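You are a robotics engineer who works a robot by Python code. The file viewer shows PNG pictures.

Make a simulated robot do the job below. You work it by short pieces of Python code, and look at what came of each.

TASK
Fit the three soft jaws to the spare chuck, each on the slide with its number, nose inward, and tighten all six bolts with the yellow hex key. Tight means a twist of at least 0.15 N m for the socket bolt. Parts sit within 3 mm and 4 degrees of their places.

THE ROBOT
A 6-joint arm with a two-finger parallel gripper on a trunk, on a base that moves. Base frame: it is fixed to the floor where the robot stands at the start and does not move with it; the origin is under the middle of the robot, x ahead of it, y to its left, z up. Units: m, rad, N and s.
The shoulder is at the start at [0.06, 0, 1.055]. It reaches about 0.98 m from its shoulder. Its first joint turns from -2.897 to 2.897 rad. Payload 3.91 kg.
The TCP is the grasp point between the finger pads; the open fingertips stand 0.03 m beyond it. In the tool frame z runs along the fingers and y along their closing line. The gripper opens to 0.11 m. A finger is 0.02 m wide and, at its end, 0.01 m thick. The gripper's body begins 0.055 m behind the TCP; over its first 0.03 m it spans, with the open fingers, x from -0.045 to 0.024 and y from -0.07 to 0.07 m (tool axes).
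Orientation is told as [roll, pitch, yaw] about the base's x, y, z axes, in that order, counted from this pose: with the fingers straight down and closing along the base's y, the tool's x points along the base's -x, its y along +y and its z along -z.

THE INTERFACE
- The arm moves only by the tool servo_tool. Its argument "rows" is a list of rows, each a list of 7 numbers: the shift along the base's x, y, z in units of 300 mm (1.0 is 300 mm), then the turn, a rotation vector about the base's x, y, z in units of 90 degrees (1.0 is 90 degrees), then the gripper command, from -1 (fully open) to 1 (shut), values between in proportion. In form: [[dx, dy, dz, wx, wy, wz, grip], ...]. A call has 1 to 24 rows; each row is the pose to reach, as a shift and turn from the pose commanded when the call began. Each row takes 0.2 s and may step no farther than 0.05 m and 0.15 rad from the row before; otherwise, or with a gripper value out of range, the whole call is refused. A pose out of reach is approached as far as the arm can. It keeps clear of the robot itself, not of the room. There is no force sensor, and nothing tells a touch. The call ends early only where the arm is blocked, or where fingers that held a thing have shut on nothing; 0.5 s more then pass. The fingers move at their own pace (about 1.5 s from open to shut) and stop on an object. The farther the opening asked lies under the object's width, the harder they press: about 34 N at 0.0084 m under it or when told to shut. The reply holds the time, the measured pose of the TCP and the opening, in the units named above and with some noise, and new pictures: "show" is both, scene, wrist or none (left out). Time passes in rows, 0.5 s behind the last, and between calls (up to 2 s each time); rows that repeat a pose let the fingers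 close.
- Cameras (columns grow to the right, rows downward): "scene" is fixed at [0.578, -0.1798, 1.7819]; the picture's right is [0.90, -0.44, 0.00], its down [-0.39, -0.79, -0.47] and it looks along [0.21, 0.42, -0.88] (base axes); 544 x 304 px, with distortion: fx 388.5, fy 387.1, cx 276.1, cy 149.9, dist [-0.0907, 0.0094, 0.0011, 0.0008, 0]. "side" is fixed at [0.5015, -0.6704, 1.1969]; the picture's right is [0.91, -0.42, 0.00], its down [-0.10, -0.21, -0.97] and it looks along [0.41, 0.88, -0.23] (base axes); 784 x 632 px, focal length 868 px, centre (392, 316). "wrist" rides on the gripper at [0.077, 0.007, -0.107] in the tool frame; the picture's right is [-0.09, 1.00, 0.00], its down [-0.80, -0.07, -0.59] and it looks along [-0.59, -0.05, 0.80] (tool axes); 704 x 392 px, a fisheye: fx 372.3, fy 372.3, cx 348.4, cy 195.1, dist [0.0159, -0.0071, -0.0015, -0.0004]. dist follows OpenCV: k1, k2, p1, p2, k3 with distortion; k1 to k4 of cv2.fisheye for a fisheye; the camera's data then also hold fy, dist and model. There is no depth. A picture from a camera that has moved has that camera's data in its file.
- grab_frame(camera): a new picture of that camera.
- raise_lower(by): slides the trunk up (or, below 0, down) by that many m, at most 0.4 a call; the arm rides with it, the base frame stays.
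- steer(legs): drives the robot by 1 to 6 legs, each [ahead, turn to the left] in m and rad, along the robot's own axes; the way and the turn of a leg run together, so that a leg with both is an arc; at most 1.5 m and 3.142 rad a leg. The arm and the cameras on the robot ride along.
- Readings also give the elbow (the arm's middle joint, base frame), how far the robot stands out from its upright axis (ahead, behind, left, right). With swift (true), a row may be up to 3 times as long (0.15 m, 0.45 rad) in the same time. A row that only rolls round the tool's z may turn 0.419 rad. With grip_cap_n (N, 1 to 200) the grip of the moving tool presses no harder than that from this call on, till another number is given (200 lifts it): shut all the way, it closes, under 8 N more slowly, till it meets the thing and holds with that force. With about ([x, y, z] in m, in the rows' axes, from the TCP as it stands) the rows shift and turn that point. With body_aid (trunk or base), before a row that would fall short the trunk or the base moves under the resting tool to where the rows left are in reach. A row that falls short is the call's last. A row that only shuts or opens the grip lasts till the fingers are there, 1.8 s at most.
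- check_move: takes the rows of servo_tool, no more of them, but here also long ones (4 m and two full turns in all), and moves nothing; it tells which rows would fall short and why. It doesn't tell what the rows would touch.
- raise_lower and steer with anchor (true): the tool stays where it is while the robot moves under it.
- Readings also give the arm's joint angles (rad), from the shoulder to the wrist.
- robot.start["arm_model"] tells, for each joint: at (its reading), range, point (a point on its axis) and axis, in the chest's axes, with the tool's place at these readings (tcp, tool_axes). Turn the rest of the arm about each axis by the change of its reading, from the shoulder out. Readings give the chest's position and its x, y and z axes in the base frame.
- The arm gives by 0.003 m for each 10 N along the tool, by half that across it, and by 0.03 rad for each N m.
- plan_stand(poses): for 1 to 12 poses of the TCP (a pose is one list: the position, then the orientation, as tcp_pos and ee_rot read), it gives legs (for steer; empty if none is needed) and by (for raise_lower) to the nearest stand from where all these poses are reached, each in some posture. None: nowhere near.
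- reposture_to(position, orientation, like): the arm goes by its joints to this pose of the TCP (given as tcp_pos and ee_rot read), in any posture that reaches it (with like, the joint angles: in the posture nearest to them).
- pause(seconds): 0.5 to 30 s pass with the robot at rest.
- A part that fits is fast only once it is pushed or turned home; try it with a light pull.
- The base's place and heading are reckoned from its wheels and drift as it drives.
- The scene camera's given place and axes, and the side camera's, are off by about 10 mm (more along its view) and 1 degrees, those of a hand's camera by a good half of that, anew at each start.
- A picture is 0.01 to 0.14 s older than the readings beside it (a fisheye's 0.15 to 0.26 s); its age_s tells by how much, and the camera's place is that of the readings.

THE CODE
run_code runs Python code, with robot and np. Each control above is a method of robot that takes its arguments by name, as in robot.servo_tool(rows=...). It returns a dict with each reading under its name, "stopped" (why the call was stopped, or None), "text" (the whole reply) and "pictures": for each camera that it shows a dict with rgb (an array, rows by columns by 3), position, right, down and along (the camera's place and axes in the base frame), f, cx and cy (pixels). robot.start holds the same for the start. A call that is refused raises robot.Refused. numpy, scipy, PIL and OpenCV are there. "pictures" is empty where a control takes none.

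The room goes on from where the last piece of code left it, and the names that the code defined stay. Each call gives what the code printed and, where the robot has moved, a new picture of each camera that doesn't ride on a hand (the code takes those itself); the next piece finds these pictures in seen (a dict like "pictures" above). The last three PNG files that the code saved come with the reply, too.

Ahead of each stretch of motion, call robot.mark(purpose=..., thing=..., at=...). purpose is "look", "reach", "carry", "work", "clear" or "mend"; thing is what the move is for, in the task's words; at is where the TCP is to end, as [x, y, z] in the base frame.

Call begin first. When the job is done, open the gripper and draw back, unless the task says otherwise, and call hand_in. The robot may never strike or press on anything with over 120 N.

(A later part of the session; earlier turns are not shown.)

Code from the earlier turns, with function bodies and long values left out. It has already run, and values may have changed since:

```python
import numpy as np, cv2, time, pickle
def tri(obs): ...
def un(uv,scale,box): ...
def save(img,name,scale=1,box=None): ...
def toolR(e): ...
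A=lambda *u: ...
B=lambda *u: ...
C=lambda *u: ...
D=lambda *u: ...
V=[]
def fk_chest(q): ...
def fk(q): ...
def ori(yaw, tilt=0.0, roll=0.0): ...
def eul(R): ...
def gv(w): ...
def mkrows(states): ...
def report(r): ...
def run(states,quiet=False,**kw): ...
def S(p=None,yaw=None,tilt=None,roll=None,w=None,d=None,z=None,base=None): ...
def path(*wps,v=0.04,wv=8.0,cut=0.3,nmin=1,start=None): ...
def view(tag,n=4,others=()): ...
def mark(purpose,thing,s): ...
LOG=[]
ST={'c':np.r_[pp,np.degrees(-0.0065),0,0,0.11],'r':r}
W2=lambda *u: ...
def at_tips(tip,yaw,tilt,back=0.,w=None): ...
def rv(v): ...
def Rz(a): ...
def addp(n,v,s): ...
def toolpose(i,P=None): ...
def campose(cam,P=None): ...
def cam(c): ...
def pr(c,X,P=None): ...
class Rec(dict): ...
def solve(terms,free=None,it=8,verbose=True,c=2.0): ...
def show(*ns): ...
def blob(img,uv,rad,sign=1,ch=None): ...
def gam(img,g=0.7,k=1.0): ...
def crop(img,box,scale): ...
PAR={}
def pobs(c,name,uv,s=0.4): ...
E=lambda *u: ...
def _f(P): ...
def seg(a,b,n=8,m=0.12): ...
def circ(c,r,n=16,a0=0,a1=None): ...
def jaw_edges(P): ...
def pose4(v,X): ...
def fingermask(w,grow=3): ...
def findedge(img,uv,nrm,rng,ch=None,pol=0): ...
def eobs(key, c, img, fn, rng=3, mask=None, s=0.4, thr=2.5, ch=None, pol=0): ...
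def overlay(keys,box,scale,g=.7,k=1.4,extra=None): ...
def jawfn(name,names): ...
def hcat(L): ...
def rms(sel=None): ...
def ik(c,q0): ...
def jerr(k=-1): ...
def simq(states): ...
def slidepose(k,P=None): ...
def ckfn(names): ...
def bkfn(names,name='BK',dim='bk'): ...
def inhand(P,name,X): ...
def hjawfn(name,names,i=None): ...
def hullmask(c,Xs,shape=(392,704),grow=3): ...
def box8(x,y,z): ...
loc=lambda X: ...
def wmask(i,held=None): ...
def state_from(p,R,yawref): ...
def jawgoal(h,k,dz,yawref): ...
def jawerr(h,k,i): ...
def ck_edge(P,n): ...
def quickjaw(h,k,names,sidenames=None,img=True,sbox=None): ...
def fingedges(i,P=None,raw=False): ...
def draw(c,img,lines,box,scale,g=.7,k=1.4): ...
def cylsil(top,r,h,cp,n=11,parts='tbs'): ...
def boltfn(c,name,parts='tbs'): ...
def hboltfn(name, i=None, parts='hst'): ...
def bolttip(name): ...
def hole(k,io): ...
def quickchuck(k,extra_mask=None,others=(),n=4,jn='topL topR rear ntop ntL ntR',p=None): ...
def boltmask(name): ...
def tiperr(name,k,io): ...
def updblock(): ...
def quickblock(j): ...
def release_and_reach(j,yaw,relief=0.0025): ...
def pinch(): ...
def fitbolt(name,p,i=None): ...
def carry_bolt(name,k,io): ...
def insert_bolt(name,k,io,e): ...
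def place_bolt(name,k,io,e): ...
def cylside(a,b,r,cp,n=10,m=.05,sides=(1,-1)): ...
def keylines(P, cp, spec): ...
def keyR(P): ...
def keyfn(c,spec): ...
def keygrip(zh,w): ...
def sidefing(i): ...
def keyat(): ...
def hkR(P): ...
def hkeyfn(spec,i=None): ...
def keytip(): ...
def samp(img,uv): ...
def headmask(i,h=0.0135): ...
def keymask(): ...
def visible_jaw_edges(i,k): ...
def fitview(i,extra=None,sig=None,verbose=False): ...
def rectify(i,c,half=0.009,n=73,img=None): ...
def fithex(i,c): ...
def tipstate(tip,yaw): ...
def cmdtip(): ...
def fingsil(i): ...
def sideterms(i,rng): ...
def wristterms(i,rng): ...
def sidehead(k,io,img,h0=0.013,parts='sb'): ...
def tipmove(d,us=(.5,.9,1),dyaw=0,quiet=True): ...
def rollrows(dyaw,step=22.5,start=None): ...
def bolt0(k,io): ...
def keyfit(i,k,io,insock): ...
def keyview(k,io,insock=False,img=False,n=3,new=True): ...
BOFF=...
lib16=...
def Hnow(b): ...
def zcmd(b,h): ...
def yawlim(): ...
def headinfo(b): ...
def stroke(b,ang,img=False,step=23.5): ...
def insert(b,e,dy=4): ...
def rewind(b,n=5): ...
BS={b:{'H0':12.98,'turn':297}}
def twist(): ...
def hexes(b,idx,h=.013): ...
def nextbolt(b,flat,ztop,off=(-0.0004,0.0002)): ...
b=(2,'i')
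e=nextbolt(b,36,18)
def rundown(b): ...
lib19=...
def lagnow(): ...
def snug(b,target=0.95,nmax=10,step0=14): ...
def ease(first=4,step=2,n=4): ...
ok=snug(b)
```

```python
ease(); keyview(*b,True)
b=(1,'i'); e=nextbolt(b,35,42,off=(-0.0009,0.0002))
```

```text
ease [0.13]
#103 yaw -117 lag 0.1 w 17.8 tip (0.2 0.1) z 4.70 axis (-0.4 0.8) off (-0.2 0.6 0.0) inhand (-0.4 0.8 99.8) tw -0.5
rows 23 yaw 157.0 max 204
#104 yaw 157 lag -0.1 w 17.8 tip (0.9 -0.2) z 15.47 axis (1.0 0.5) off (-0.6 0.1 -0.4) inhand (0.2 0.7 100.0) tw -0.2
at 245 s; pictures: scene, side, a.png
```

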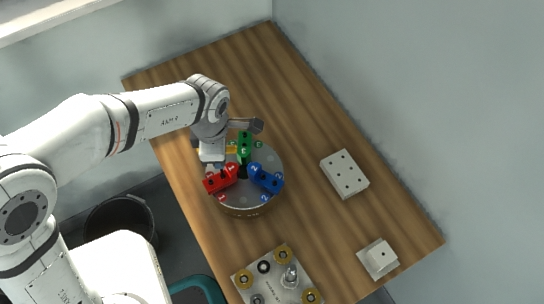

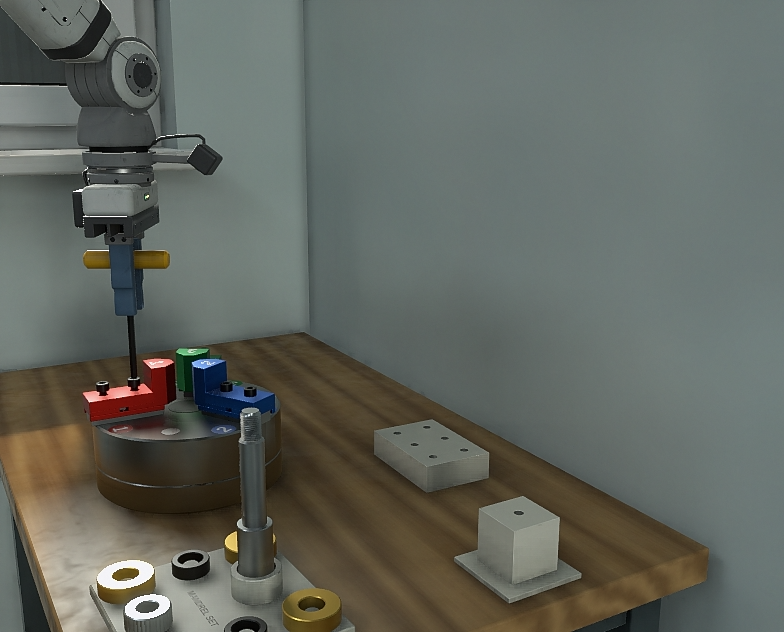

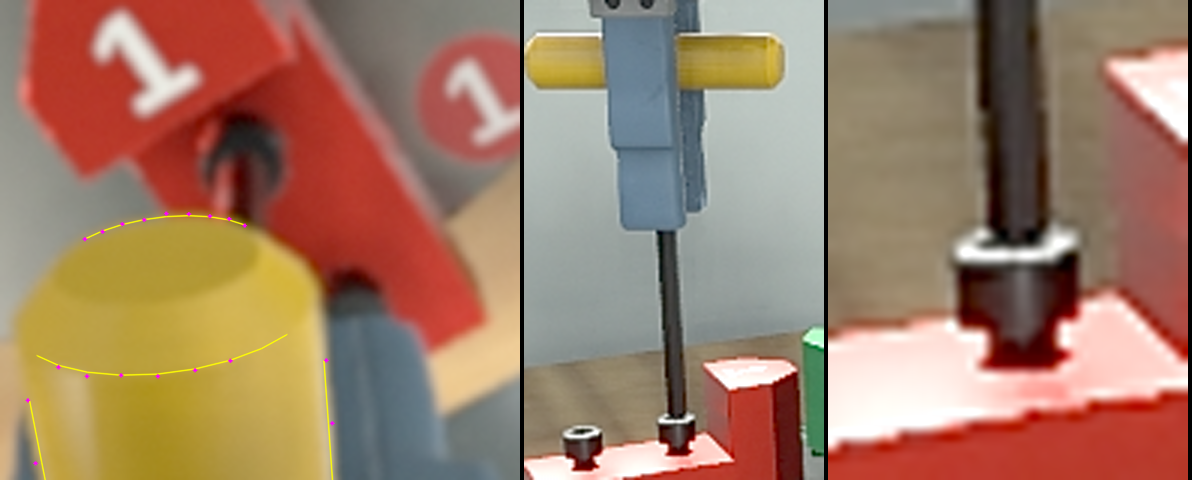

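```python
mark('work','socket bolt, with the yellow hex key',S(z=zcmd(b,4.3)))
BOFF[1,'i']=np.array([.0002,-.0003]); BOFF[1,'o']=np.array([.0002,-.0003])
e[:2]=[.00075,.0001]; ok=insert(b,e,5); assert ok
rundown(b)
```

```text
#105 yaw 152 lag -0.0 w 17.8 tip (0.5 -0.1) z 10.29 axis (0.5 0.7) off (-0.3 0.3 0.0) inhand (0.4 0.7 100.1) tw -0.3
#106 yaw -134 lag 0.1 w 17.8 tip (0.1 0.1) z 8.85 axis (-0.2 0.0) off (-0.7 0.0 0.6) inhand (0.2 0.1 100.1) tw -0.3
   turned 286, head expected 12.01 seen 12.24 (x 0.25)
#107 yaw 171 lag -0.1 w 17.8 tip (-0.4 0.7) z 14.41 axis (0.2 0.7) off (-0.4 0.7 -0.1) inhand (-0.6 0.1 100.0) tw -0.1
#108 yaw 167 lag -0.0 w 17.8 tip (0.1 -0.2) z 9.32 axis (0.7 -0.2) off (-0.2 0.4 0.2) inhand (-0.6 0.1 100.0) tw -0.1
#109 yaw -134 lag 0.2 w 17.8 tip (0.1 0.0) z 7.55 axis (-0.2 -0.0) off (-0.6 0.4 0.2) inhand (0.2 0.1 99.8) tw -0.1
   turned 586, head expected 10.97 seen 10.86 (x 0.27)
#110 yaw 171 lag -0.2 w 17.8 tip (1.2 -1.4) z 12.41 axis (0.0 -1.1) off (-0.4 -0.7 -0.8) inhand (1.2 0.1 100.0) tw -0.0
#111 yaw 167 lag -0.1 w 17.8 tip (0.1 -0.2) z 9.35 axis (-0.9 0.2) off (-0.3 -0.6 0.7) inhand (1.1 0.1 100.0) tw -0.1
#112 yaw -134 lag -0.3 w 17.8 tip (0.1 0.2) z 6.04 axis (-0.3 0.1) off (-0.3 -0.5 -0.3) inhand (0.4 0.2 99.9) tw -0.1
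   turned 886, head expected 9.92 seen 9.34 (x 0.35)
#113 yaw 171 lag -0.2 w 17.8 tip (1.6 -0.9) z 11.70 axis (0.8 -0.5) off (0.9 -1.2 -0.6) inhand (0.8 0.2 99.9) tw -0.1
#114 yaw 167 lag 0.1 w 17.8 tip (0.1 -0.2) z 7.30 axis (-0.8 0.2) off (0.5 -1.2 -0.1) inhand (0.9 0.2 100.0) tw 0.0
#115 yaw -134 lag -0.3 w 17.8 tip (0.2 1.0) z 5.25 axis (0.4 1.1) off (1.2 -0.2 0.0) inhand (-0.2 -0.1 99.8) tw -0.0
   turned 1186, head expected 8.88 seen 8.96 (x 0.34)
#116 yaw 171 lag -0.1 w 17.8 tip (-0.7 1.7) z 11.69 axis (-0.4 1.6) off (0.4 0.3 0.5) inhand (-0.3 -0.1 99.9) tw -0.0
#117 yaw 167 lag -0.0 w 17.8 tip (0.1 0.7) z 5.69 axis (0.5 0.6) off (0.8 0.7 0.3) inhand (-0.3 -0.1 100.0) tw -0.0
at 281 s; pictures: scene, side
```

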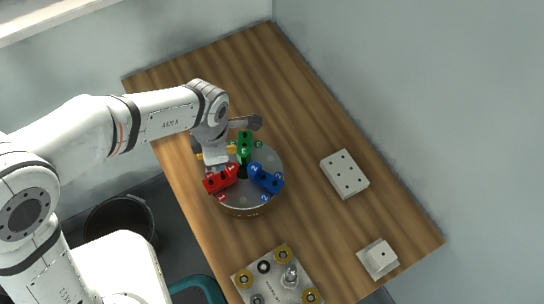

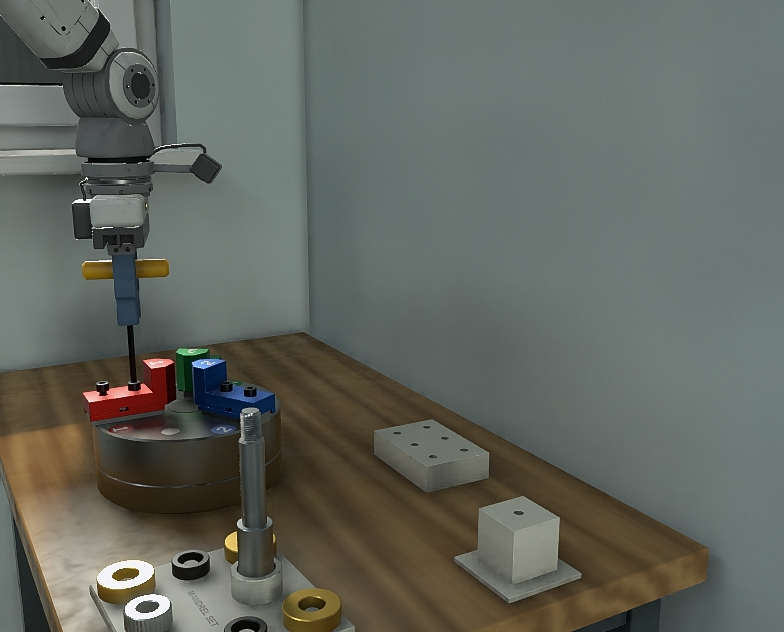

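```python
stroke(b,1430-BS[b]['turn'],step=20); ok=snug(b); assert ok
ease(); keyview(*b,True)
b=(1,'o'); e=nextbolt(b,35,18,off=(-0.0003,0.0002))
```

```text
#118 yaw -78 lag -0.1 w 17.8 tip (-0.1 0.2) z 5.82 axis (-1.2 0.9) off (-0.6 1.3 1.4) inhand (-0.8 0.9 99.8) tw -0.0
   turned 1430, head expected 8.03 seen 8.15 (x 0.29)
1444: lag 0.05 tw -0.01 w 17.8 | 1458: lag 0.61 tw -0.10 w 17.8 | 1467: lag 0.97 tw -0.33 w 17.8
#119 yaw -115 lag 1.0 w 17.8 tip (0.4 0.0) z 4.68 axis (-1.1 0.9) off (-0.5 1.4 0.1) inhand (-0.2 1.7 99.6) tw -0.5
   turned 1467, head expected 7.91 seen 8.11 (x 0.29)
ease [-0.15]
#120 yaw -111 lag -0.1 w 17.8 tip (0.3 -0.0) z 5.00 axis (-1.1 0.2) off (-0.5 0.7 0.3) inhand (0.3 1.4 99.5) tw -0.5
rows 20 yaw 157.0 max 206
#121 yaw 157 lag -0.1 w 17.8 tip (1.3 -1.1) z 16.36 axis (0.9 0.5) off (0.3 -0.7 0.3) inhand (1.0 1.3 99.6) tw -0.0
at 291 s; pictures: scene, side, a.png
```

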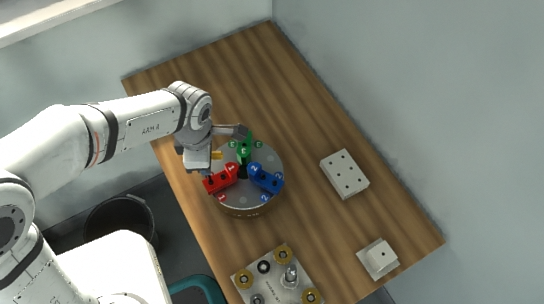

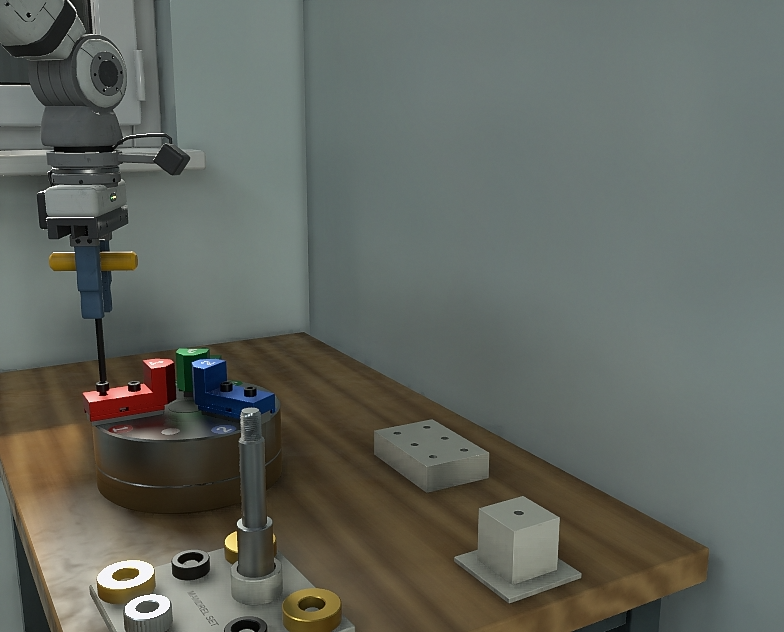

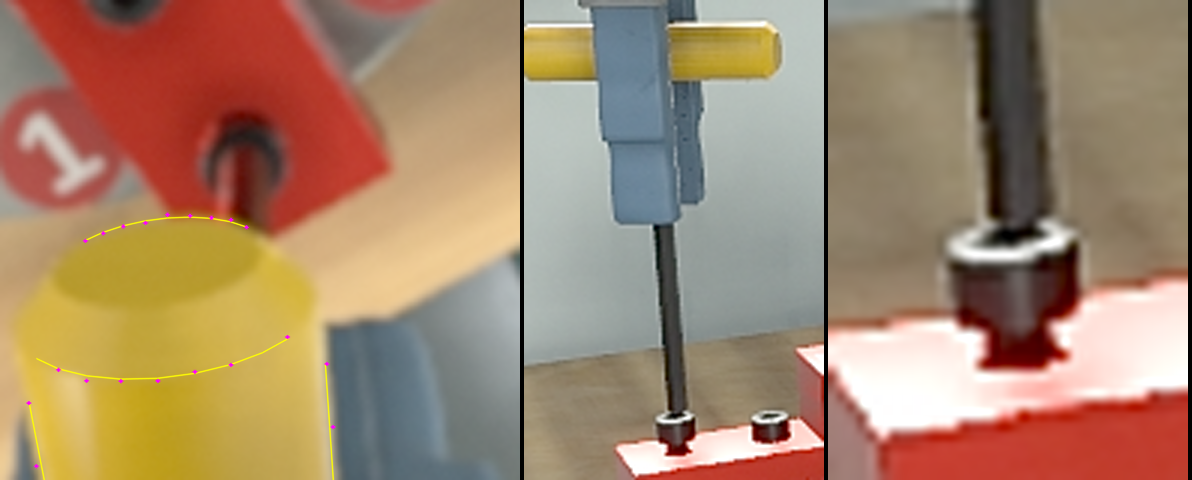

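```python
mark('work','socket bolt, with the yellow hex key',S(z=zcmd(b,4.3)))
e[:2]=[.0014,-.0007]; ok=insert(b,e,5); assert ok
rundown(b)
```

```text
#122 yaw 152 lag 0.1 w 17.8 tip (0.1 -0.3) z 9.91 axis (-0.4 1.3) off (0.2 -0.5 0.3) inhand (1.2 1.2 99.7) tw -0.1
#123 yaw -131 lag -0.2 w 17.8 tip (0.3 1.8) z 8.67 axis (-0.2 1.6) off (0.2 0.6 0.5) inhand (0.4 0.2 99.7) tw -0.2
   turned 283, head expected 12.02 seen 12.17 (x 0.31)
#124 yaw 174 lag -0.2 w 17.8 tip (-0.9 1.0) z 14.26 axis (-0.1 1.1) off (0.2 0.1 -0.3) inhand (-0.8 0.2 99.5) tw -0.0
#125 yaw 170 lag -0.2 w 17.8 tip (0.2 1.0) z 9.05 axis (0.7 1.1) off (0.3 0.9 -0.2) inhand (-0.4 0.2 99.6) tw 0.1
#126 yaw -131 lag -0.1 w 17.8 tip (0.1 0.1) z 7.56 axis (-0.5 0.7) off (-0.5 1.2 0.4) inhand (-0.1 0.8 99.6) tw -0.2
   turned 583, head expected 10.98 seen 11.20 (x 0.25)
#127 yaw 174 lag -0.2 w 17.8 tip (-0.2 -2.5) z 12.38 axis (-0.2 -1.7) off (-0.2 -1.2 -1.0) inhand (0.2 0.8 99.6) tw -0.0
Traceback (most recent call last):
  File "code86", line 3, in <module>
    rundown(b)
    ~~~~~~~^^^
  File "code81", line 4, in rundown
    rewind(b); stroke(b,301)
    ~~~~~~^^^
AssertionError
at 309 s; pictures: scene, side
```

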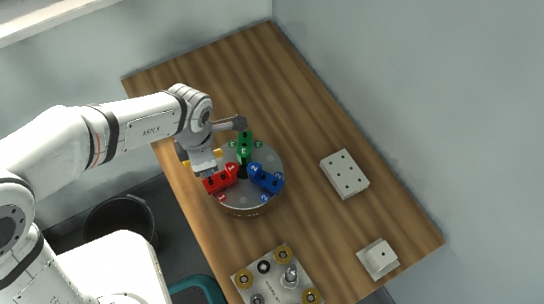

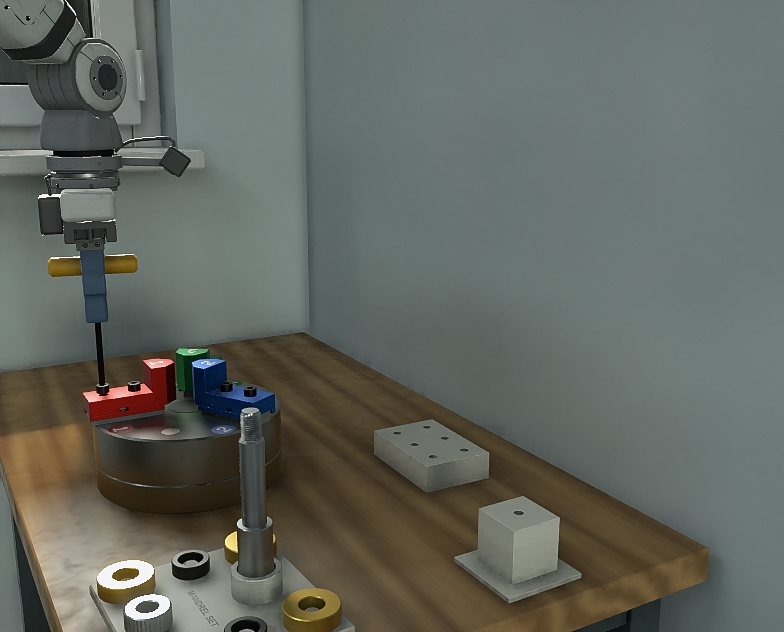

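```python
lib16=lib16.replace("    d=-e[:2]*0.85; assert","    if np.abs(e[:2]).max()>0.0019:\n        assert np.abs(e[:2]).max()<0.004; run([S(d=np.r_[-e[:2]*u,0]) for u in(.6,.8)],quiet=True); e=keyview(*b)\n    d=-e[:2]*0.85; assert")
exec(lib16); open('lib16.py','w').write(lib16)
ok=insert(b,V[-1]['e']); BS[b]['turn']-=1; assert ok
stroke(b,301); rewind(b); stroke(b,301); rewind(b)
```

```text
#128 yaw 174 lag -0.1 w 17.8 tip (-0.2 0.5) z 13.17 axis (-0.1 1.3) off (-0.3 -0.2 -0.2) inhand (0.0 0.8 99.6) tw 0.0
#129 yaw 170 lag 0.1 w 17.8 tip (0.1 -0.3) z 8.46 axis (0.1 0.5) off (-0.3 -0.6 0.3) inhand (0.2 0.8 99.6) tw 0.1
#130 yaw -131 lag -0.2 w 17.8 tip (0.1 0.1) z 6.38 axis (0.2 0.0) off (-0.1 -0.8 0.2) inhand (-0.0 -0.2 99.5) tw -0.1
   turned 883, head expected 9.93 seen 9.34 (x 0.23)
#131 yaw 174 lag -0.1 w 17.8 tip (1.1 1.5) z 12.33 axis (1.0 1.3) off (0.7 0.5 -0.0) inhand (0.1 -0.2 99.5) tw 0.1
#132 yaw 170 lag -0.0 w 17.8 tip (0.2 0.3) z 6.65 axis (-0.3 0.2) off (0.3 0.7 -0.2) inhand (0.5 -0.2 99.6) tw 0.1
#133 yaw -131 lag -0.2 w 17.8 tip (0.1 0.2) z 5.46 axis (-0.3 0.7) off (0.1 1.4 0.3) inhand (-0.1 0.7 99.5) tw -0.2
   turned 1183, head expected 8.89 seen 8.92 (x 0.23)
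#134 yaw 174 lag -0.2 w 17.8 tip (-1.3 -0.5) z 11.79 axis (-1.3 0.2) off (-0.9 0.8 0.5) inhand (0.1 0.7 99.5) tw 0.0
#135 yaw 170 lag 0.1 w 17.8 tip (0.1 -0.2) z 5.54 axis (0.1 0.5) off (-0.6 0.7 0.2) inhand (0.1 0.7 99.5) tw 0.1
at 328 s; pictures: scene, side
```

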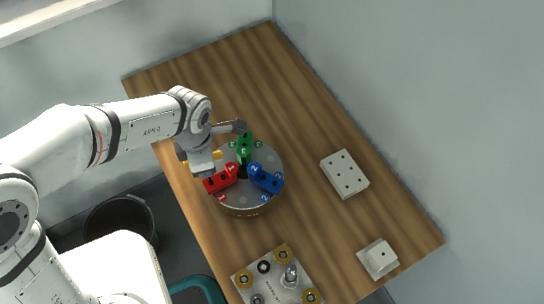

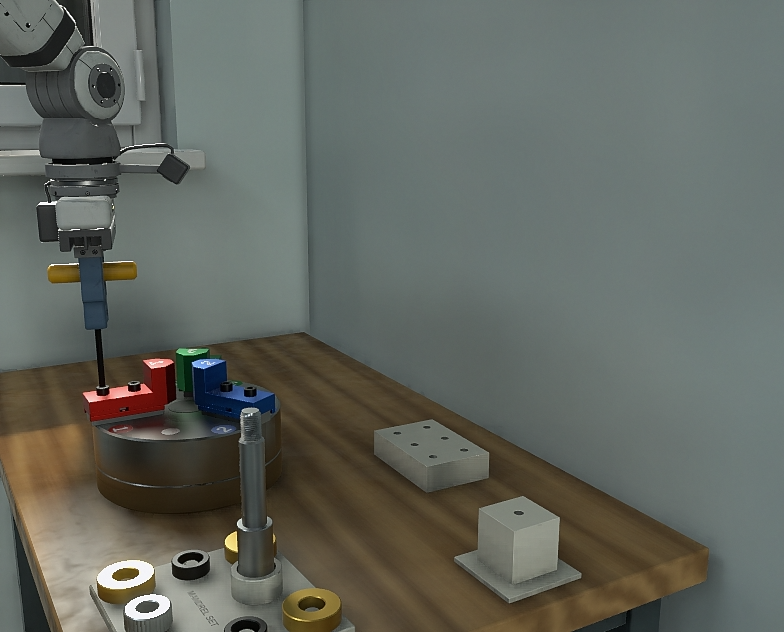

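```python
stroke(b,1432-BS[b]['turn'],step=20); ok=snug(b); assert ok
ease(); keyview(*b,True)
b=(3,'o'); e=nextbolt(b,35,38,off=(0.0,0.0002))
```

```text
#136 yaw -80 lag -0.1 w 17.8 tip (0.1 0.1) z 4.30 axis (-0.3 0.5) off (-1.0 1.0 -0.1) inhand (-0.4 0.3 99.4) tw -0.0
   turned 1432, head expected 8.03 seen 8.14 (x 0.36)
1446: lag 0.23 tw 0.02 w 17.8 | 1460: lag 0.75 tw -0.03 w 17.8 | 1465: lag 0.99 tw -0.31 w 17.8
#137 yaw -113 lag 1.0 w 17.8 tip (0.4 0.3) z 4.72 axis (0.8 1.0) off (0.1 1.5 0.3) inhand (-0.8 -0.0 99.3) tw -0.4
   turned 1465, head expected 7.91 seen 8.10 (x 0.37)
ease [-0.19]
#138 yaw -109 lag -0.2 w 17.8 tip (0.5 -0.1) z 4.46 axis (0.5 0.1) off (-0.2 0.7 -0.1) inhand (-0.2 0.1 99.2) tw -0.4
rows 24 yaw 157.0 max 206
#139 yaw 157 lag -0.1 w 17.8 tip (0.3 0.1) z 15.14 axis (-0.2 0.3) off (-0.4 0.6 -0.5) inhand (0.5 0.1 99.7) tw -0.3
at 339 s; pictures: scene, side, a.png
```

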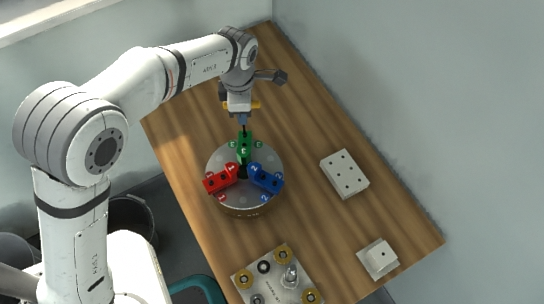

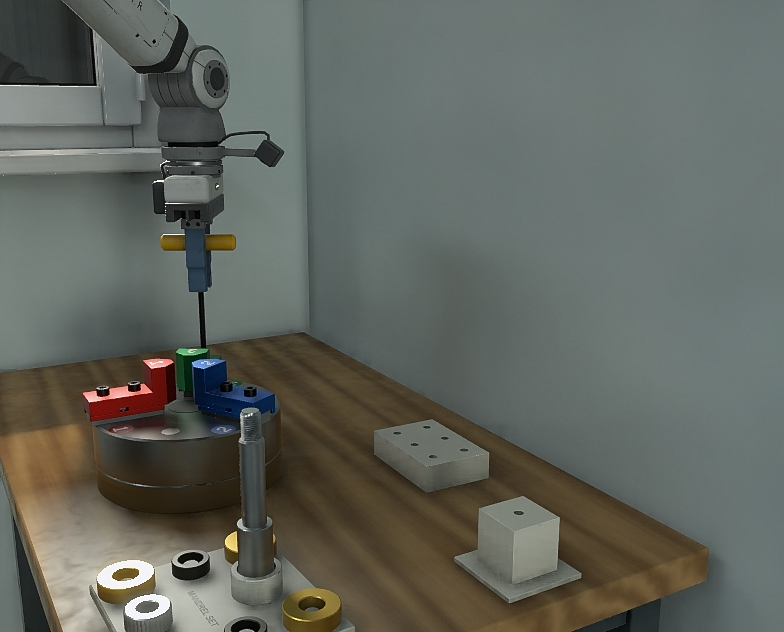

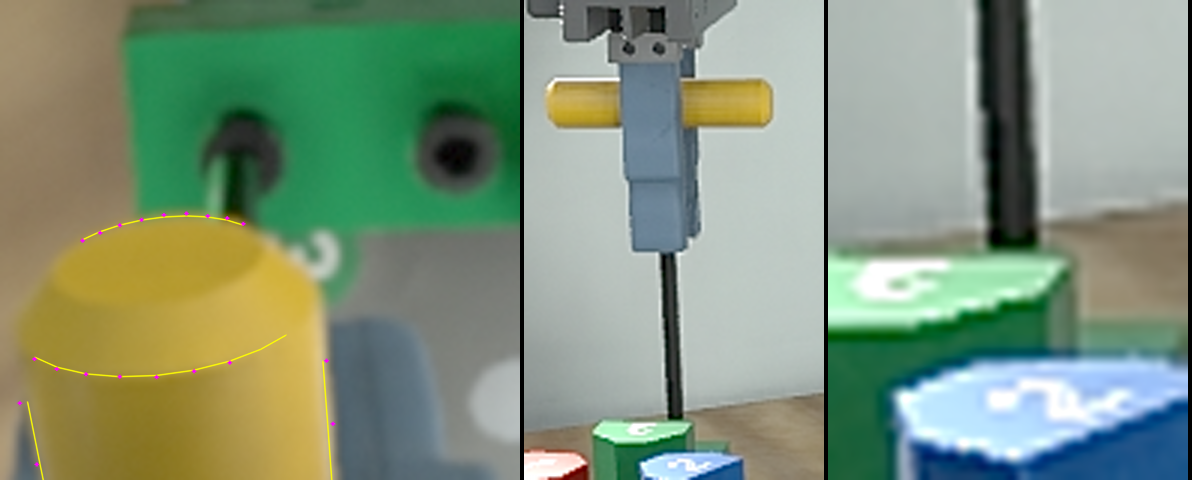

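```python
def zoomtip(b,h):
    i=len(V)-1; pt,Rt=toolpose(i); L=[x@Rt.T+pt for x in hkeyfn([('shT',.018,.0,'srw')])(PAR)]+[circ(bolt0(*b)+[0,0,h*1e-3],.0065,30,0,2*np.pi)]
    save(hcat([crop(gam(V[i]['rgb'],.55,1.6),(330,70,372,112),10),draw(i,V[i]['rgb'],L,(330,70,372,112),10,.55,1.6)]),'z.png')
zoomtip(b,13)
```

```text
at 339 s; pictures: z.png
```

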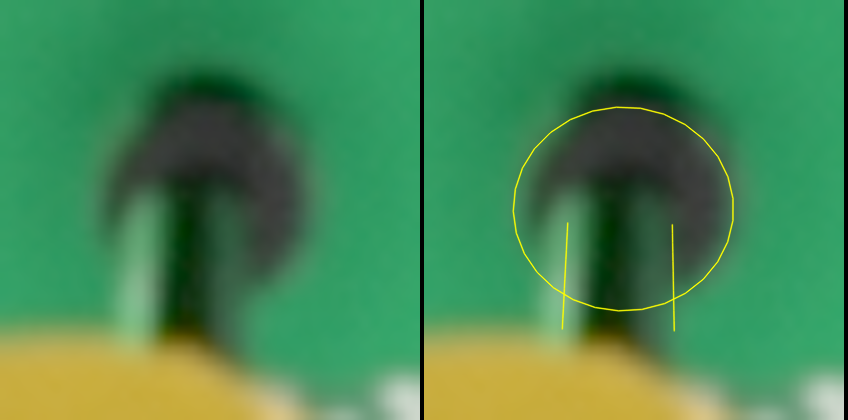

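```python
mark('work','socket bolt, with the yellow hex key',S(z=zcmd(b,4.3)))
BOFF[3,'o']=np.array([-.00012,-.0003]); BOFF[3,'i']=np.array([-.00005,-.0002]); PAR['HK'][3]+=0.0003/0.124
e[:2]=[.0006,.0008]; ok=insert(b,e,5); assert ok
rundown(b)
```

```text
#140 yaw 152 lag 0.0 w 17.8 tip (0.3 0.1) z 9.65 axis (0.1 -0.1) off (0.3 0.5 -0.7) inhand (0.1 -0.2 99.8) tw 0.0
#141 yaw -132 lag -0.2 w 17.8 tip (0.1 0.0) z 8.56 axis (-0.3 -0.1) off (-0.0 0.5 0.3) inhand (0.4 0.2 99.7) tw -0.2
   turned 284, head expected 12.01
#142 yaw 173 lag 0.0 w 17.8 tip (-0.5 -1.3) z 13.42 axis (-1.1 -1.0) off (-0.8 -0.4 -0.7) inhand (0.6 0.2 99.9) tw -0.0
#143 yaw 169 lag 0.0 w 17.8 tip (0.2 0.2) z 9.02 axis (-0.1 0.5) off (-0.2 0.0 -0.6) inhand (0.4 0.2 100.1) tw -0.1
#144 yaw -132 lag -0.2 w 17.8 tip (0.1 0.2) z 7.39 axis (0.2 0.2) off (-0.0 0.0 0.0) inhand (-0.1 -0.1 99.9) tw -0.1
   turned 584, head expected 10.97
#145 yaw 173 lag -0.4 w 17.8 tip (0.1 0.4) z 12.55 axis (-0.3 0.3) off (-0.5 0.1 -0.7) inhand (0.4 -0.1 100.0) tw -0.1
#146 yaw 169 lag -0.2 w 17.8 tip (0.4 0.3) z 8.51 axis (-0.6 0.4) off (-0.7 0.5 0.1) inhand (1.0 -0.1 100.2) tw -0.2
#147 yaw -132 lag 0.1 w 17.8 tip (0.2 0.2) z 6.40 axis (0.0 0.3) off (-0.5 0.7 0.1) inhand (0.1 0.3 100.1) tw -0.1
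   turned 884, head expected 9.93
#148 yaw 173 lag -0.2 w 17.8 tip (1.3 -0.1) z 12.10 axis (1.1 0.2) off (0.7 0.6 -0.1) inhand (0.1 0.2 100.2) tw -0.1
#149 yaw 169 lag 0.0 w 17.8 tip (0.3 -0.2) z 6.90 axis (-0.2 0.2) off (0.4 0.5 -0.1) inhand (0.5 0.2 100.2) tw -0.1
#150 yaw -132 lag 0.0 w 17.8 tip (0.2 0.0) z 5.35 axis (-0.6 0.1) off (-0.1 0.5 0.1) inhand (0.4 0.6 100.1) tw -0.1
   turned 1184, head expected 8.89
#151 yaw 173 lag -0.2 w 17.8 tip (0.4 -2.0) z 11.48 axis (-0.1 -1.4) off (0.4 -0.9 0.2) inhand (0.6 0.6 100.1) tw -0.0
#152 yaw 173 lag 0.2 w 17.8 tip (-0.7 0.1) z 11.51 axis (-0.6 0.6) off (0.2 -0.6 0.1) inhand (-0.0 0.6 100.0) tw -0.1
#153 yaw 169 lag -0.1 w 17.8 tip (0.1 0.2) z 4.69 axis (0.2 0.8) off (0.5 -0.4 -1.3) inhand (0.0 0.6 99.8) tw -0.1
at 376 s; pictures: scene, side
```

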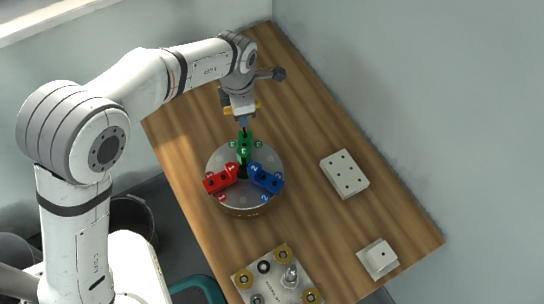

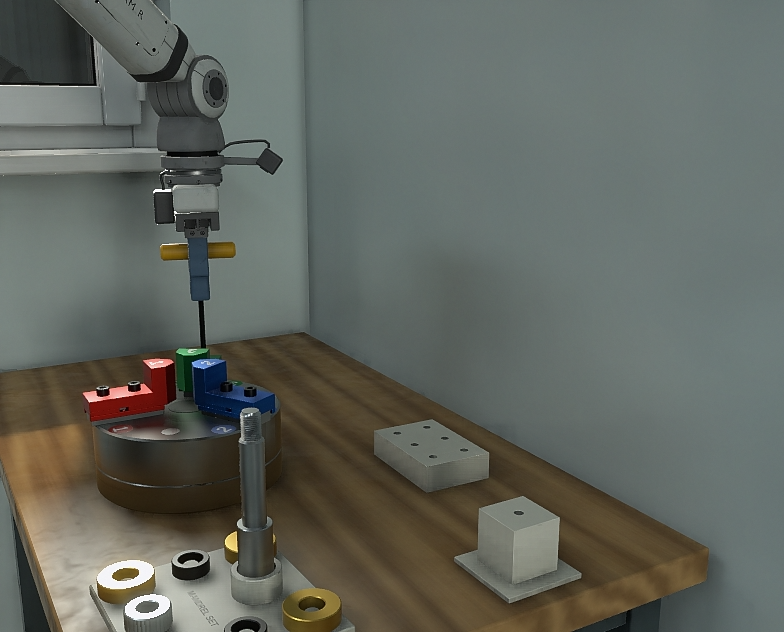

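```python
Ds=hexes((3,'i'),[139,140,142,145,148,153]); save(hcat(Ds),'b.png')
stroke(b,1432-BS[b]['turn'],step=20); ok=snug(b); assert ok
ease(); keyview(*b,True)
b=(3,'i'); e=nextbolt(b,33,18,off=(0.0,0.0002)); zoomtip(b,13)
```

```text
(3, 'i') [(139, 44, 1.19, [-0.1, -0.0]), (140, 41, 1.2, [-0.3, 0.0]), (142, 44, 1.13, [-0.0, 0.2]), (145, 34, 1.13, [-0.2, 0.6]), (148, 30, 1.1, [-0.0, 0.5]), (153, 42, 1.19, [0.0, 0.1])]
#154 yaw -80 lag -0.2 w 17.8 tip (-0.1 0.3) z 4.73 axis (0.1 0.4) off (0.4 -0.3 0.5) inhand (-0.1 -0.1 99.7) tw -0.0
   turned 1432, head expected 8.03
1446: lag 0.11 tw 0.01 w 17.8 | 1460: lag 0.48 tw -0.05 w 17.8 | 1469: lag 0.95 tw -0.31 w 17.8
#155 yaw -117 lag 0.9 w 17.8 tip (0.1 0.1) z 4.49 axis (-0.1 0.3) off (0.3 -0.4 0.1) inhand (-0.1 0.3 99.6) tw -0.3
   turned 1469, head expected 7.90
ease [-0.02]
#156 yaw -113 lag -0.1 w 17.8 tip (0.1 0.0) z 4.43 axis (-0.0 0.1) off (0.3 -0.6 -0.0) inhand (0.0 0.1 99.6) tw -0.4
rows 20 yaw 155.0 max 204
#157 yaw 155 lag -0.2 w 17.8 tip (-0.7 -0.1) z 15.73 axis (-1.3 0.3) off (-1.3 0.4 0.0) inhand (0.7 0.1 99.9) tw -0.4
at 386 s; pictures: scene, side, b.png, a.png, z.png
```

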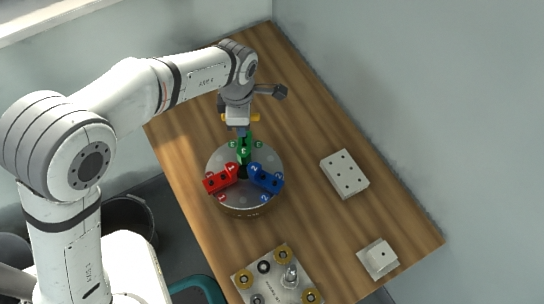

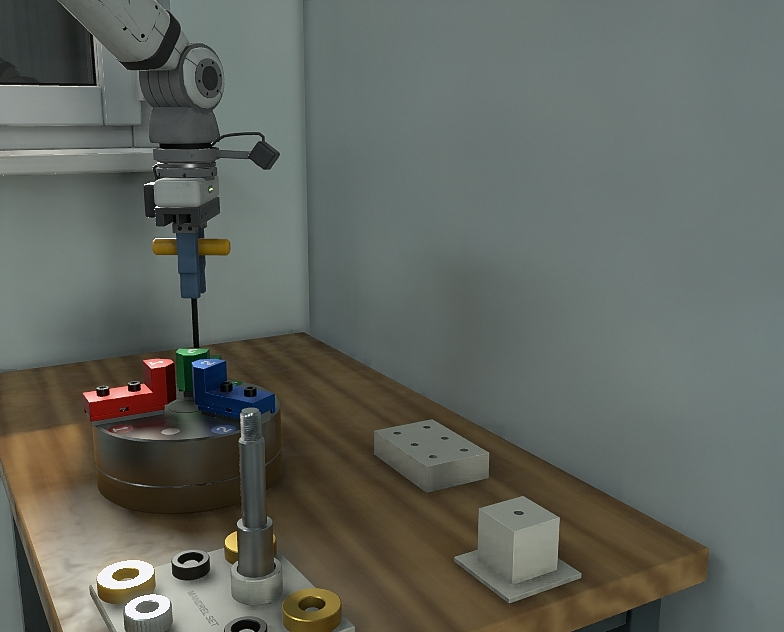

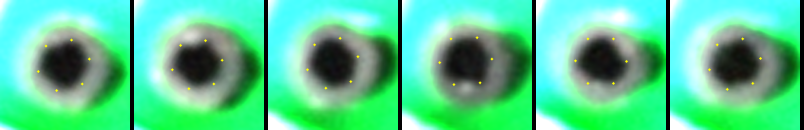

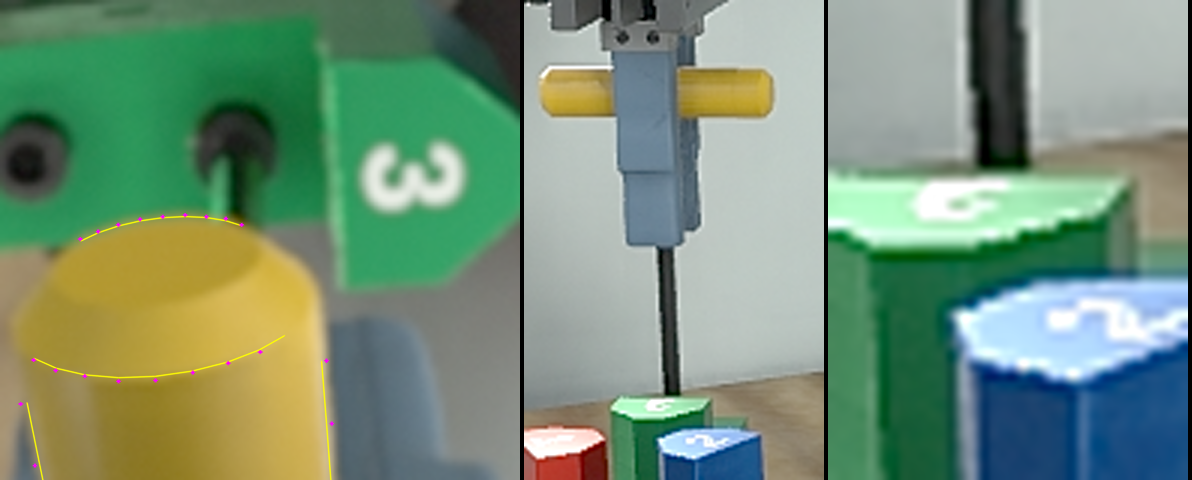

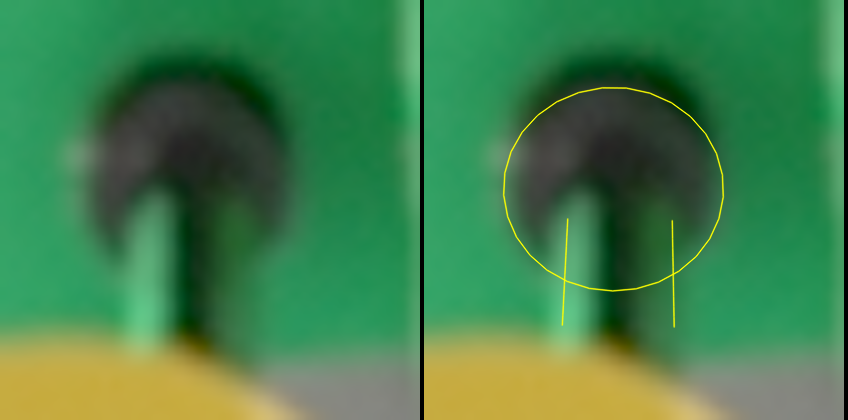

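```python
mark('work','socket bolt, with the yellow hex key',S(z=zcmd(b,4.3)))
e[:2]=[-.0005,0.0]; ok=insert(b,e,3); assert ok
rundown(b)
```

```text
#158 yaw 152 lag 0.2 w 17.8 tip (0.0 -0.2) z 10.14 axis (-0.2 0.1) off (-0.7 0.2 0.2) inhand (0.4 0.1 100.0) tw -0.3
#159 yaw -134 lag -0.0 w 17.8 tip (-0.1 -0.0) z 8.72 axis (-0.7 -0.9) off (-1.3 -0.7 0.4) inhand (1.1 -0.1 99.8) tw -0.3
   turned 286, head expected 12.01
#160 yaw 171 lag -0.1 w 17.8 tip (0.4 0.8) z 14.40 axis (-0.3 0.8) off (-0.9 1.0 0.1) inhand (0.7 -0.1 100.0) tw -0.1
#161 yaw 167 lag -0.1 w 17.8 tip (0.1 -0.8) z 12.84 axis (-0.2 -0.9) off (-0.4 -0.0 4.0) inhand (0.2 -0.1 100.0) tw -0.1
Traceback (most recent call last):
  File "code92", line 3, in <module>
    rundown(b)
    ~~~~~~~^^^
  File "code81", line 4, in rundown
    rewind(b); stroke(b,301)
    ~~~~~~^^^
AssertionError: key did not enter
at 395 s; pictures: scene, side
```

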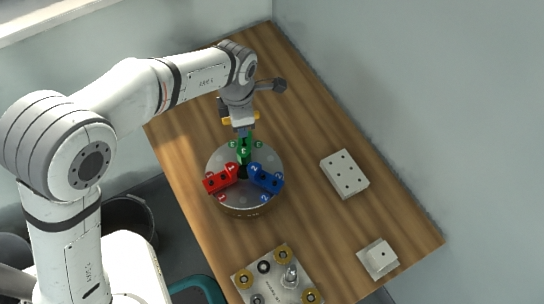

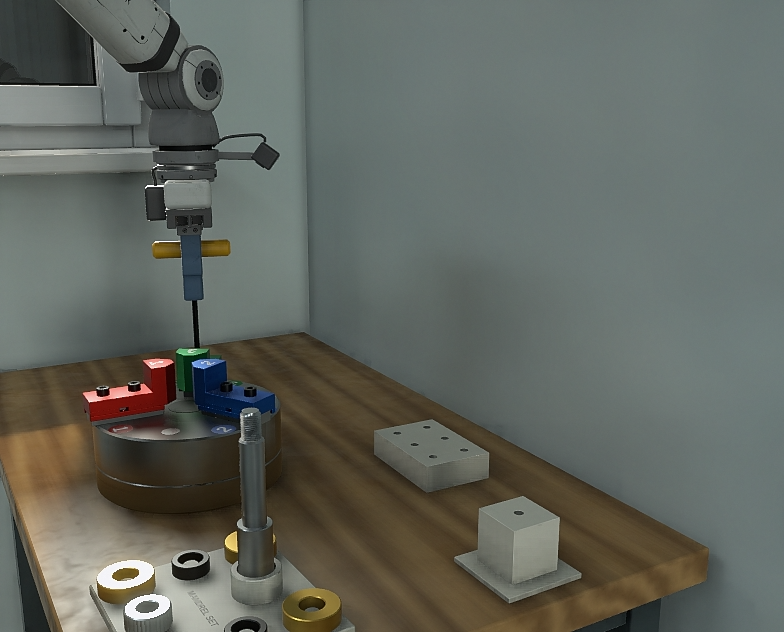

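```python
zoomtip(b,12)
```

```text
at 395 s; pictures: z.png
```

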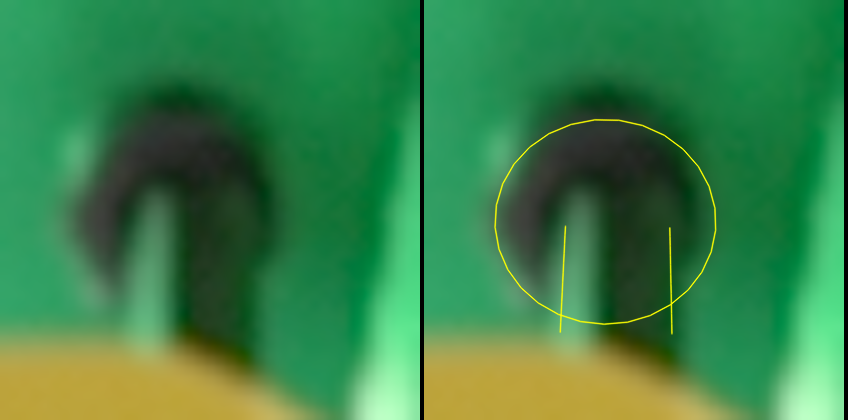

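```python
mark('mend','yellow hex key',S(d=[0,0.0008,0]))
r=run([S(d=[0,0,0.003]),S(d=[0,0.0003,0.005],yaw=169),S(d=[0,0.0007,0.005],yaw=171),S(d=[0,0.0007,0.0048],yaw=171)],quiet=True); e=keyview(*b)
ok=insert(b,e*[.7,.7,1]); print(ok); zoomtip(b,12)
```

```text
#162 yaw 171 lag -0.0 w 17.8 tip (0.5 -0.7) z 14.62 axis (-0.2 -0.7) off (-0.4 -0.5 1.0) inhand (0.7 -0.1 100.1) tw -0.0
#163 yaw 167 lag -0.0 w 17.8 tip (0.5 0.6) z 8.61 axis (0.1 0.6) off (0.2 0.3 0.6) inhand (0.3 -0.1 100.0) tw -0.1
True
at 397 s; pictures: scene, side, z.png
```

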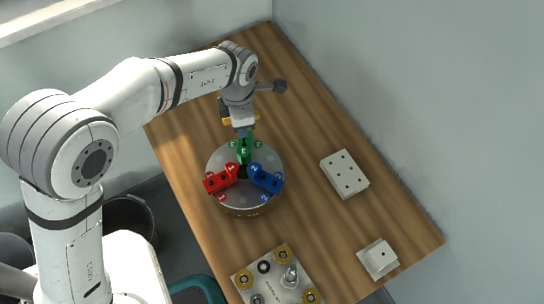

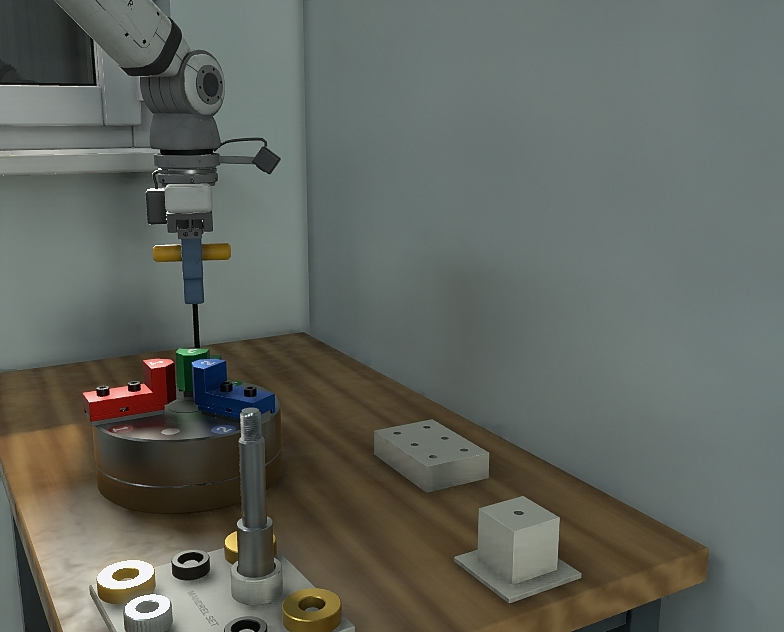

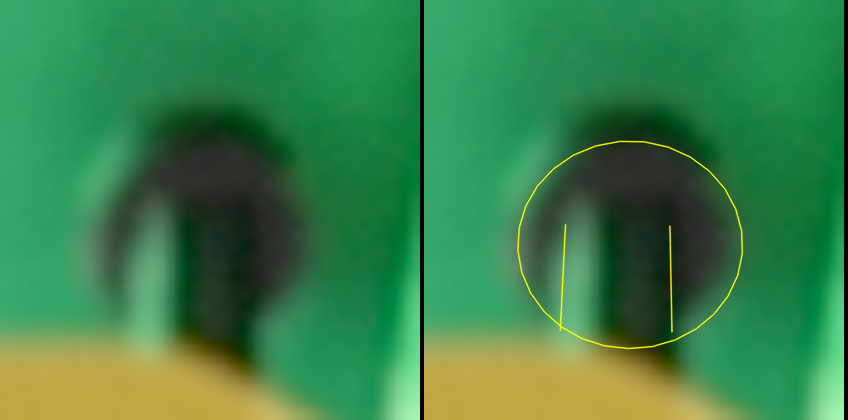

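```python
lib16=lib16.replace("    d=-e[:2]*0.85; assert","    d=-(e[:2]-0.3*V[-1]['off'][:2])*0.85; assert"); exec(lib16); open('lib16.py','w').write(lib16)
mark('work','socket bolt, with the yellow hex key',S(z=zcmd(b,4.3)))
stroke(b,301)
while BS[b]['turn']<1100:
    rewind(b); stroke(b,301)
rewind(b)
stroke(b,1432-BS[b]['turn'],step=20); ok=snug(b); print(ok)
```

```text
#164 yaw -134 lag 0.1 w 17.8 tip (0.0 0.2) z 7.32 axis (0.4 0.6) off (0.6 0.7 -0.0) inhand (-0.5 0.0 99.9) tw -0.2
   turned 586, head expected 10.97
#165 yaw 171 lag -0.1 w 17.8 tip (0.2 0.5) z 12.86 axis (0.4 0.5) off (0.5 0.6 -0.4) inhand (-0.2 0.0 100.0) tw -0.2
#166 yaw 167 lag -0.1 w 17.8 tip (0.1 0.0) z 7.55 axis (-0.0 0.0) off (0.2 0.4 -0.7) inhand (0.1 0.0 100.1) tw -0.0
#167 yaw -134 lag -0.1 w 17.8 tip (-0.0 0.1) z 6.72 axis (0.4 -0.4) off (0.6 -0.0 0.5) inhand (0.1 -0.6 100.0) tw -0.1
   turned 886, head expected 9.92
#168 yaw 171 lag -0.1 w 17.8 tip (-0.3 0.8) z 12.62 axis (-0.2 0.2) off (-0.0 0.6 0.4) inhand (-0.1 -0.6 100.1) tw -0.1
#169 yaw 167 lag 0.0 w 17.8 tip (0.2 0.2) z 6.55 axis (-0.0 -0.4) off (-0.1 0.5 0.1) inhand (0.1 -0.6 100.2) tw -0.0
#170 yaw -134 lag 0.0 w 17.8 tip (0.0 -0.0) z 5.29 axis (-0.3 -0.6) off (-0.3 0.1 0.1) inhand (0.7 -0.2 100.0) tw -0.2
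   turned 1186, head expected 8.88
#171 yaw 171 lag -0.3 w 17.8 tip (-0.0 -0.9) z 11.35 axis (-0.9 -1.0) off (-0.9 -0.3 0.2) inhand (0.8 -0.2 100.2) tw -0.1
#172 yaw 167 lag -0.1 w 17.8 tip (0.3 0.0) z 5.03 axis (-0.3 -0.0) off (-0.1 -0.0 -0.7) inhand (0.5 -0.2 100.1) tw -0.1
#173 yaw -80 lag 0.2 w 17.8 tip (-0.2 0.2) z 4.37 axis (0.2 0.3) off (0.2 0.3 -0.1) inhand (-0.0 -0.4 99.9) tw -0.1
   turned 1432, head expected 8.03
end of range
1446: lag 0.40 tw 0.09 w 17.8 | 1455: lag 0.41 tw 0.00 w 17.8 | 1464: lag 0.80 tw -0.08 w 17.8 | 1469: lag 0.61 tw -0.20 w 17.8 | 1478: lag 0.92 tw -0.55 w 17.8 | 1483: lag 0.61 tw -0.92 w 17.6
#174 yaw -131 lag 0.6 w 17.6 tip (0.1 0.0) z 4.79 axis (-0.2 -0.4) off (-0.2 -0.4 0.4) inhand (0.5 0.0 99.9) tw -1.0
   turned 1483, head expected 7.85
False
at 430 s; pictures: scene, side
```

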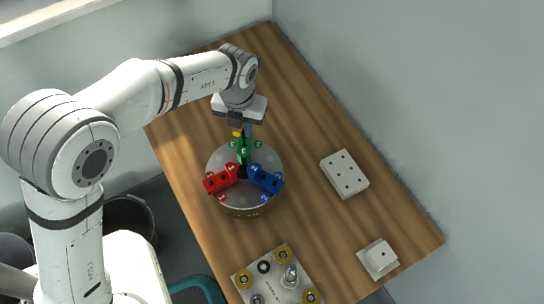

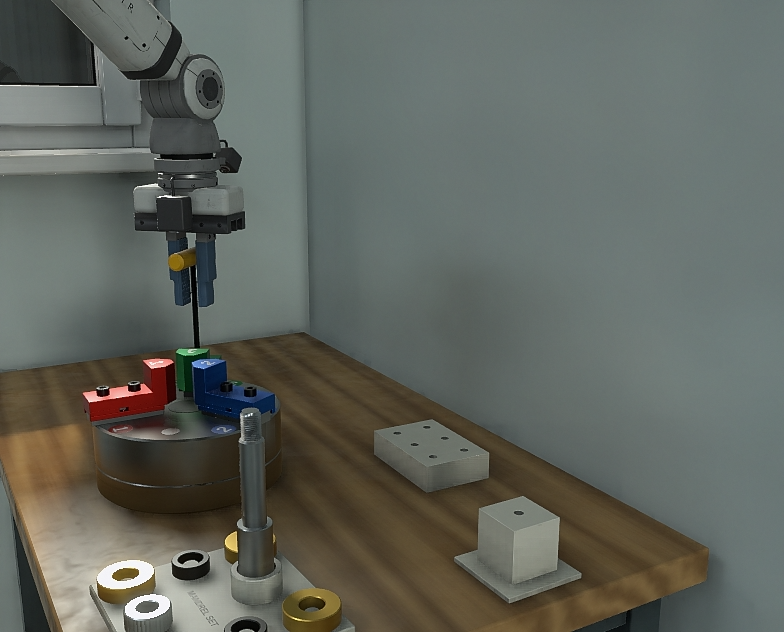

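```python
print([(LOG[-k][1]['t'],round(LOG[-k][0][3]),jerr(-k)[[0,4,6]].tolist()) for k in range(7,0,-1)])
hk=PAR['HK'].copy()
ST['r']=robot.pause(seconds=1.0); print('after hold: t',ST['r']['t'],'lag %.2f'%lagnow(),'tw %.2f'%twist(),ST['r']['grip_width'],ST['r']['joint angles'])
r=run([S(yaw=ST['c'][3]+4)],quiet=True); print('eased: lag %.2f'%lagnow(),'tw %.2f'%twist(),r['grip_width'],jerr())
PAR['HK']=hk; e=keyview(*b,True)
```

```text
[(427.3, -80, [2.4, 6.8, -10.0]), (427.8, -94, [0.4, 1.8, -9.4]), (428.4, -103, [2.4, 4.8, -13.5]), (428.9, -112, [0.4, 1.8, -15.6]), (429.4, -117, [0.4, 1.8, -11.8]), (429.9, -126, [0.4, -0.2, -16.9]), (430.4, -131, [0.4, -0.2, -11.2])]
after hold: t 431.4 lag 0.55 tw -1.56 0.0176 [-0.613, 0.384, 0.0, 1.841, 0.002, 0.913, 2.882]
eased: lag -1.05 tw -1.18 0.0177 [-0.6  0.   0.  -0.5 -2.2  4.  19.6]
#175 yaw -127 lag -1.0 w 17.7 tip (0.1 -0.1) z 4.99 axis (-0.9 -1.1) off (-0.9 -1.2 0.6) inhand (1.4 0.1 99.9) tw -0.9
at 432 s; pictures: scene, side
```

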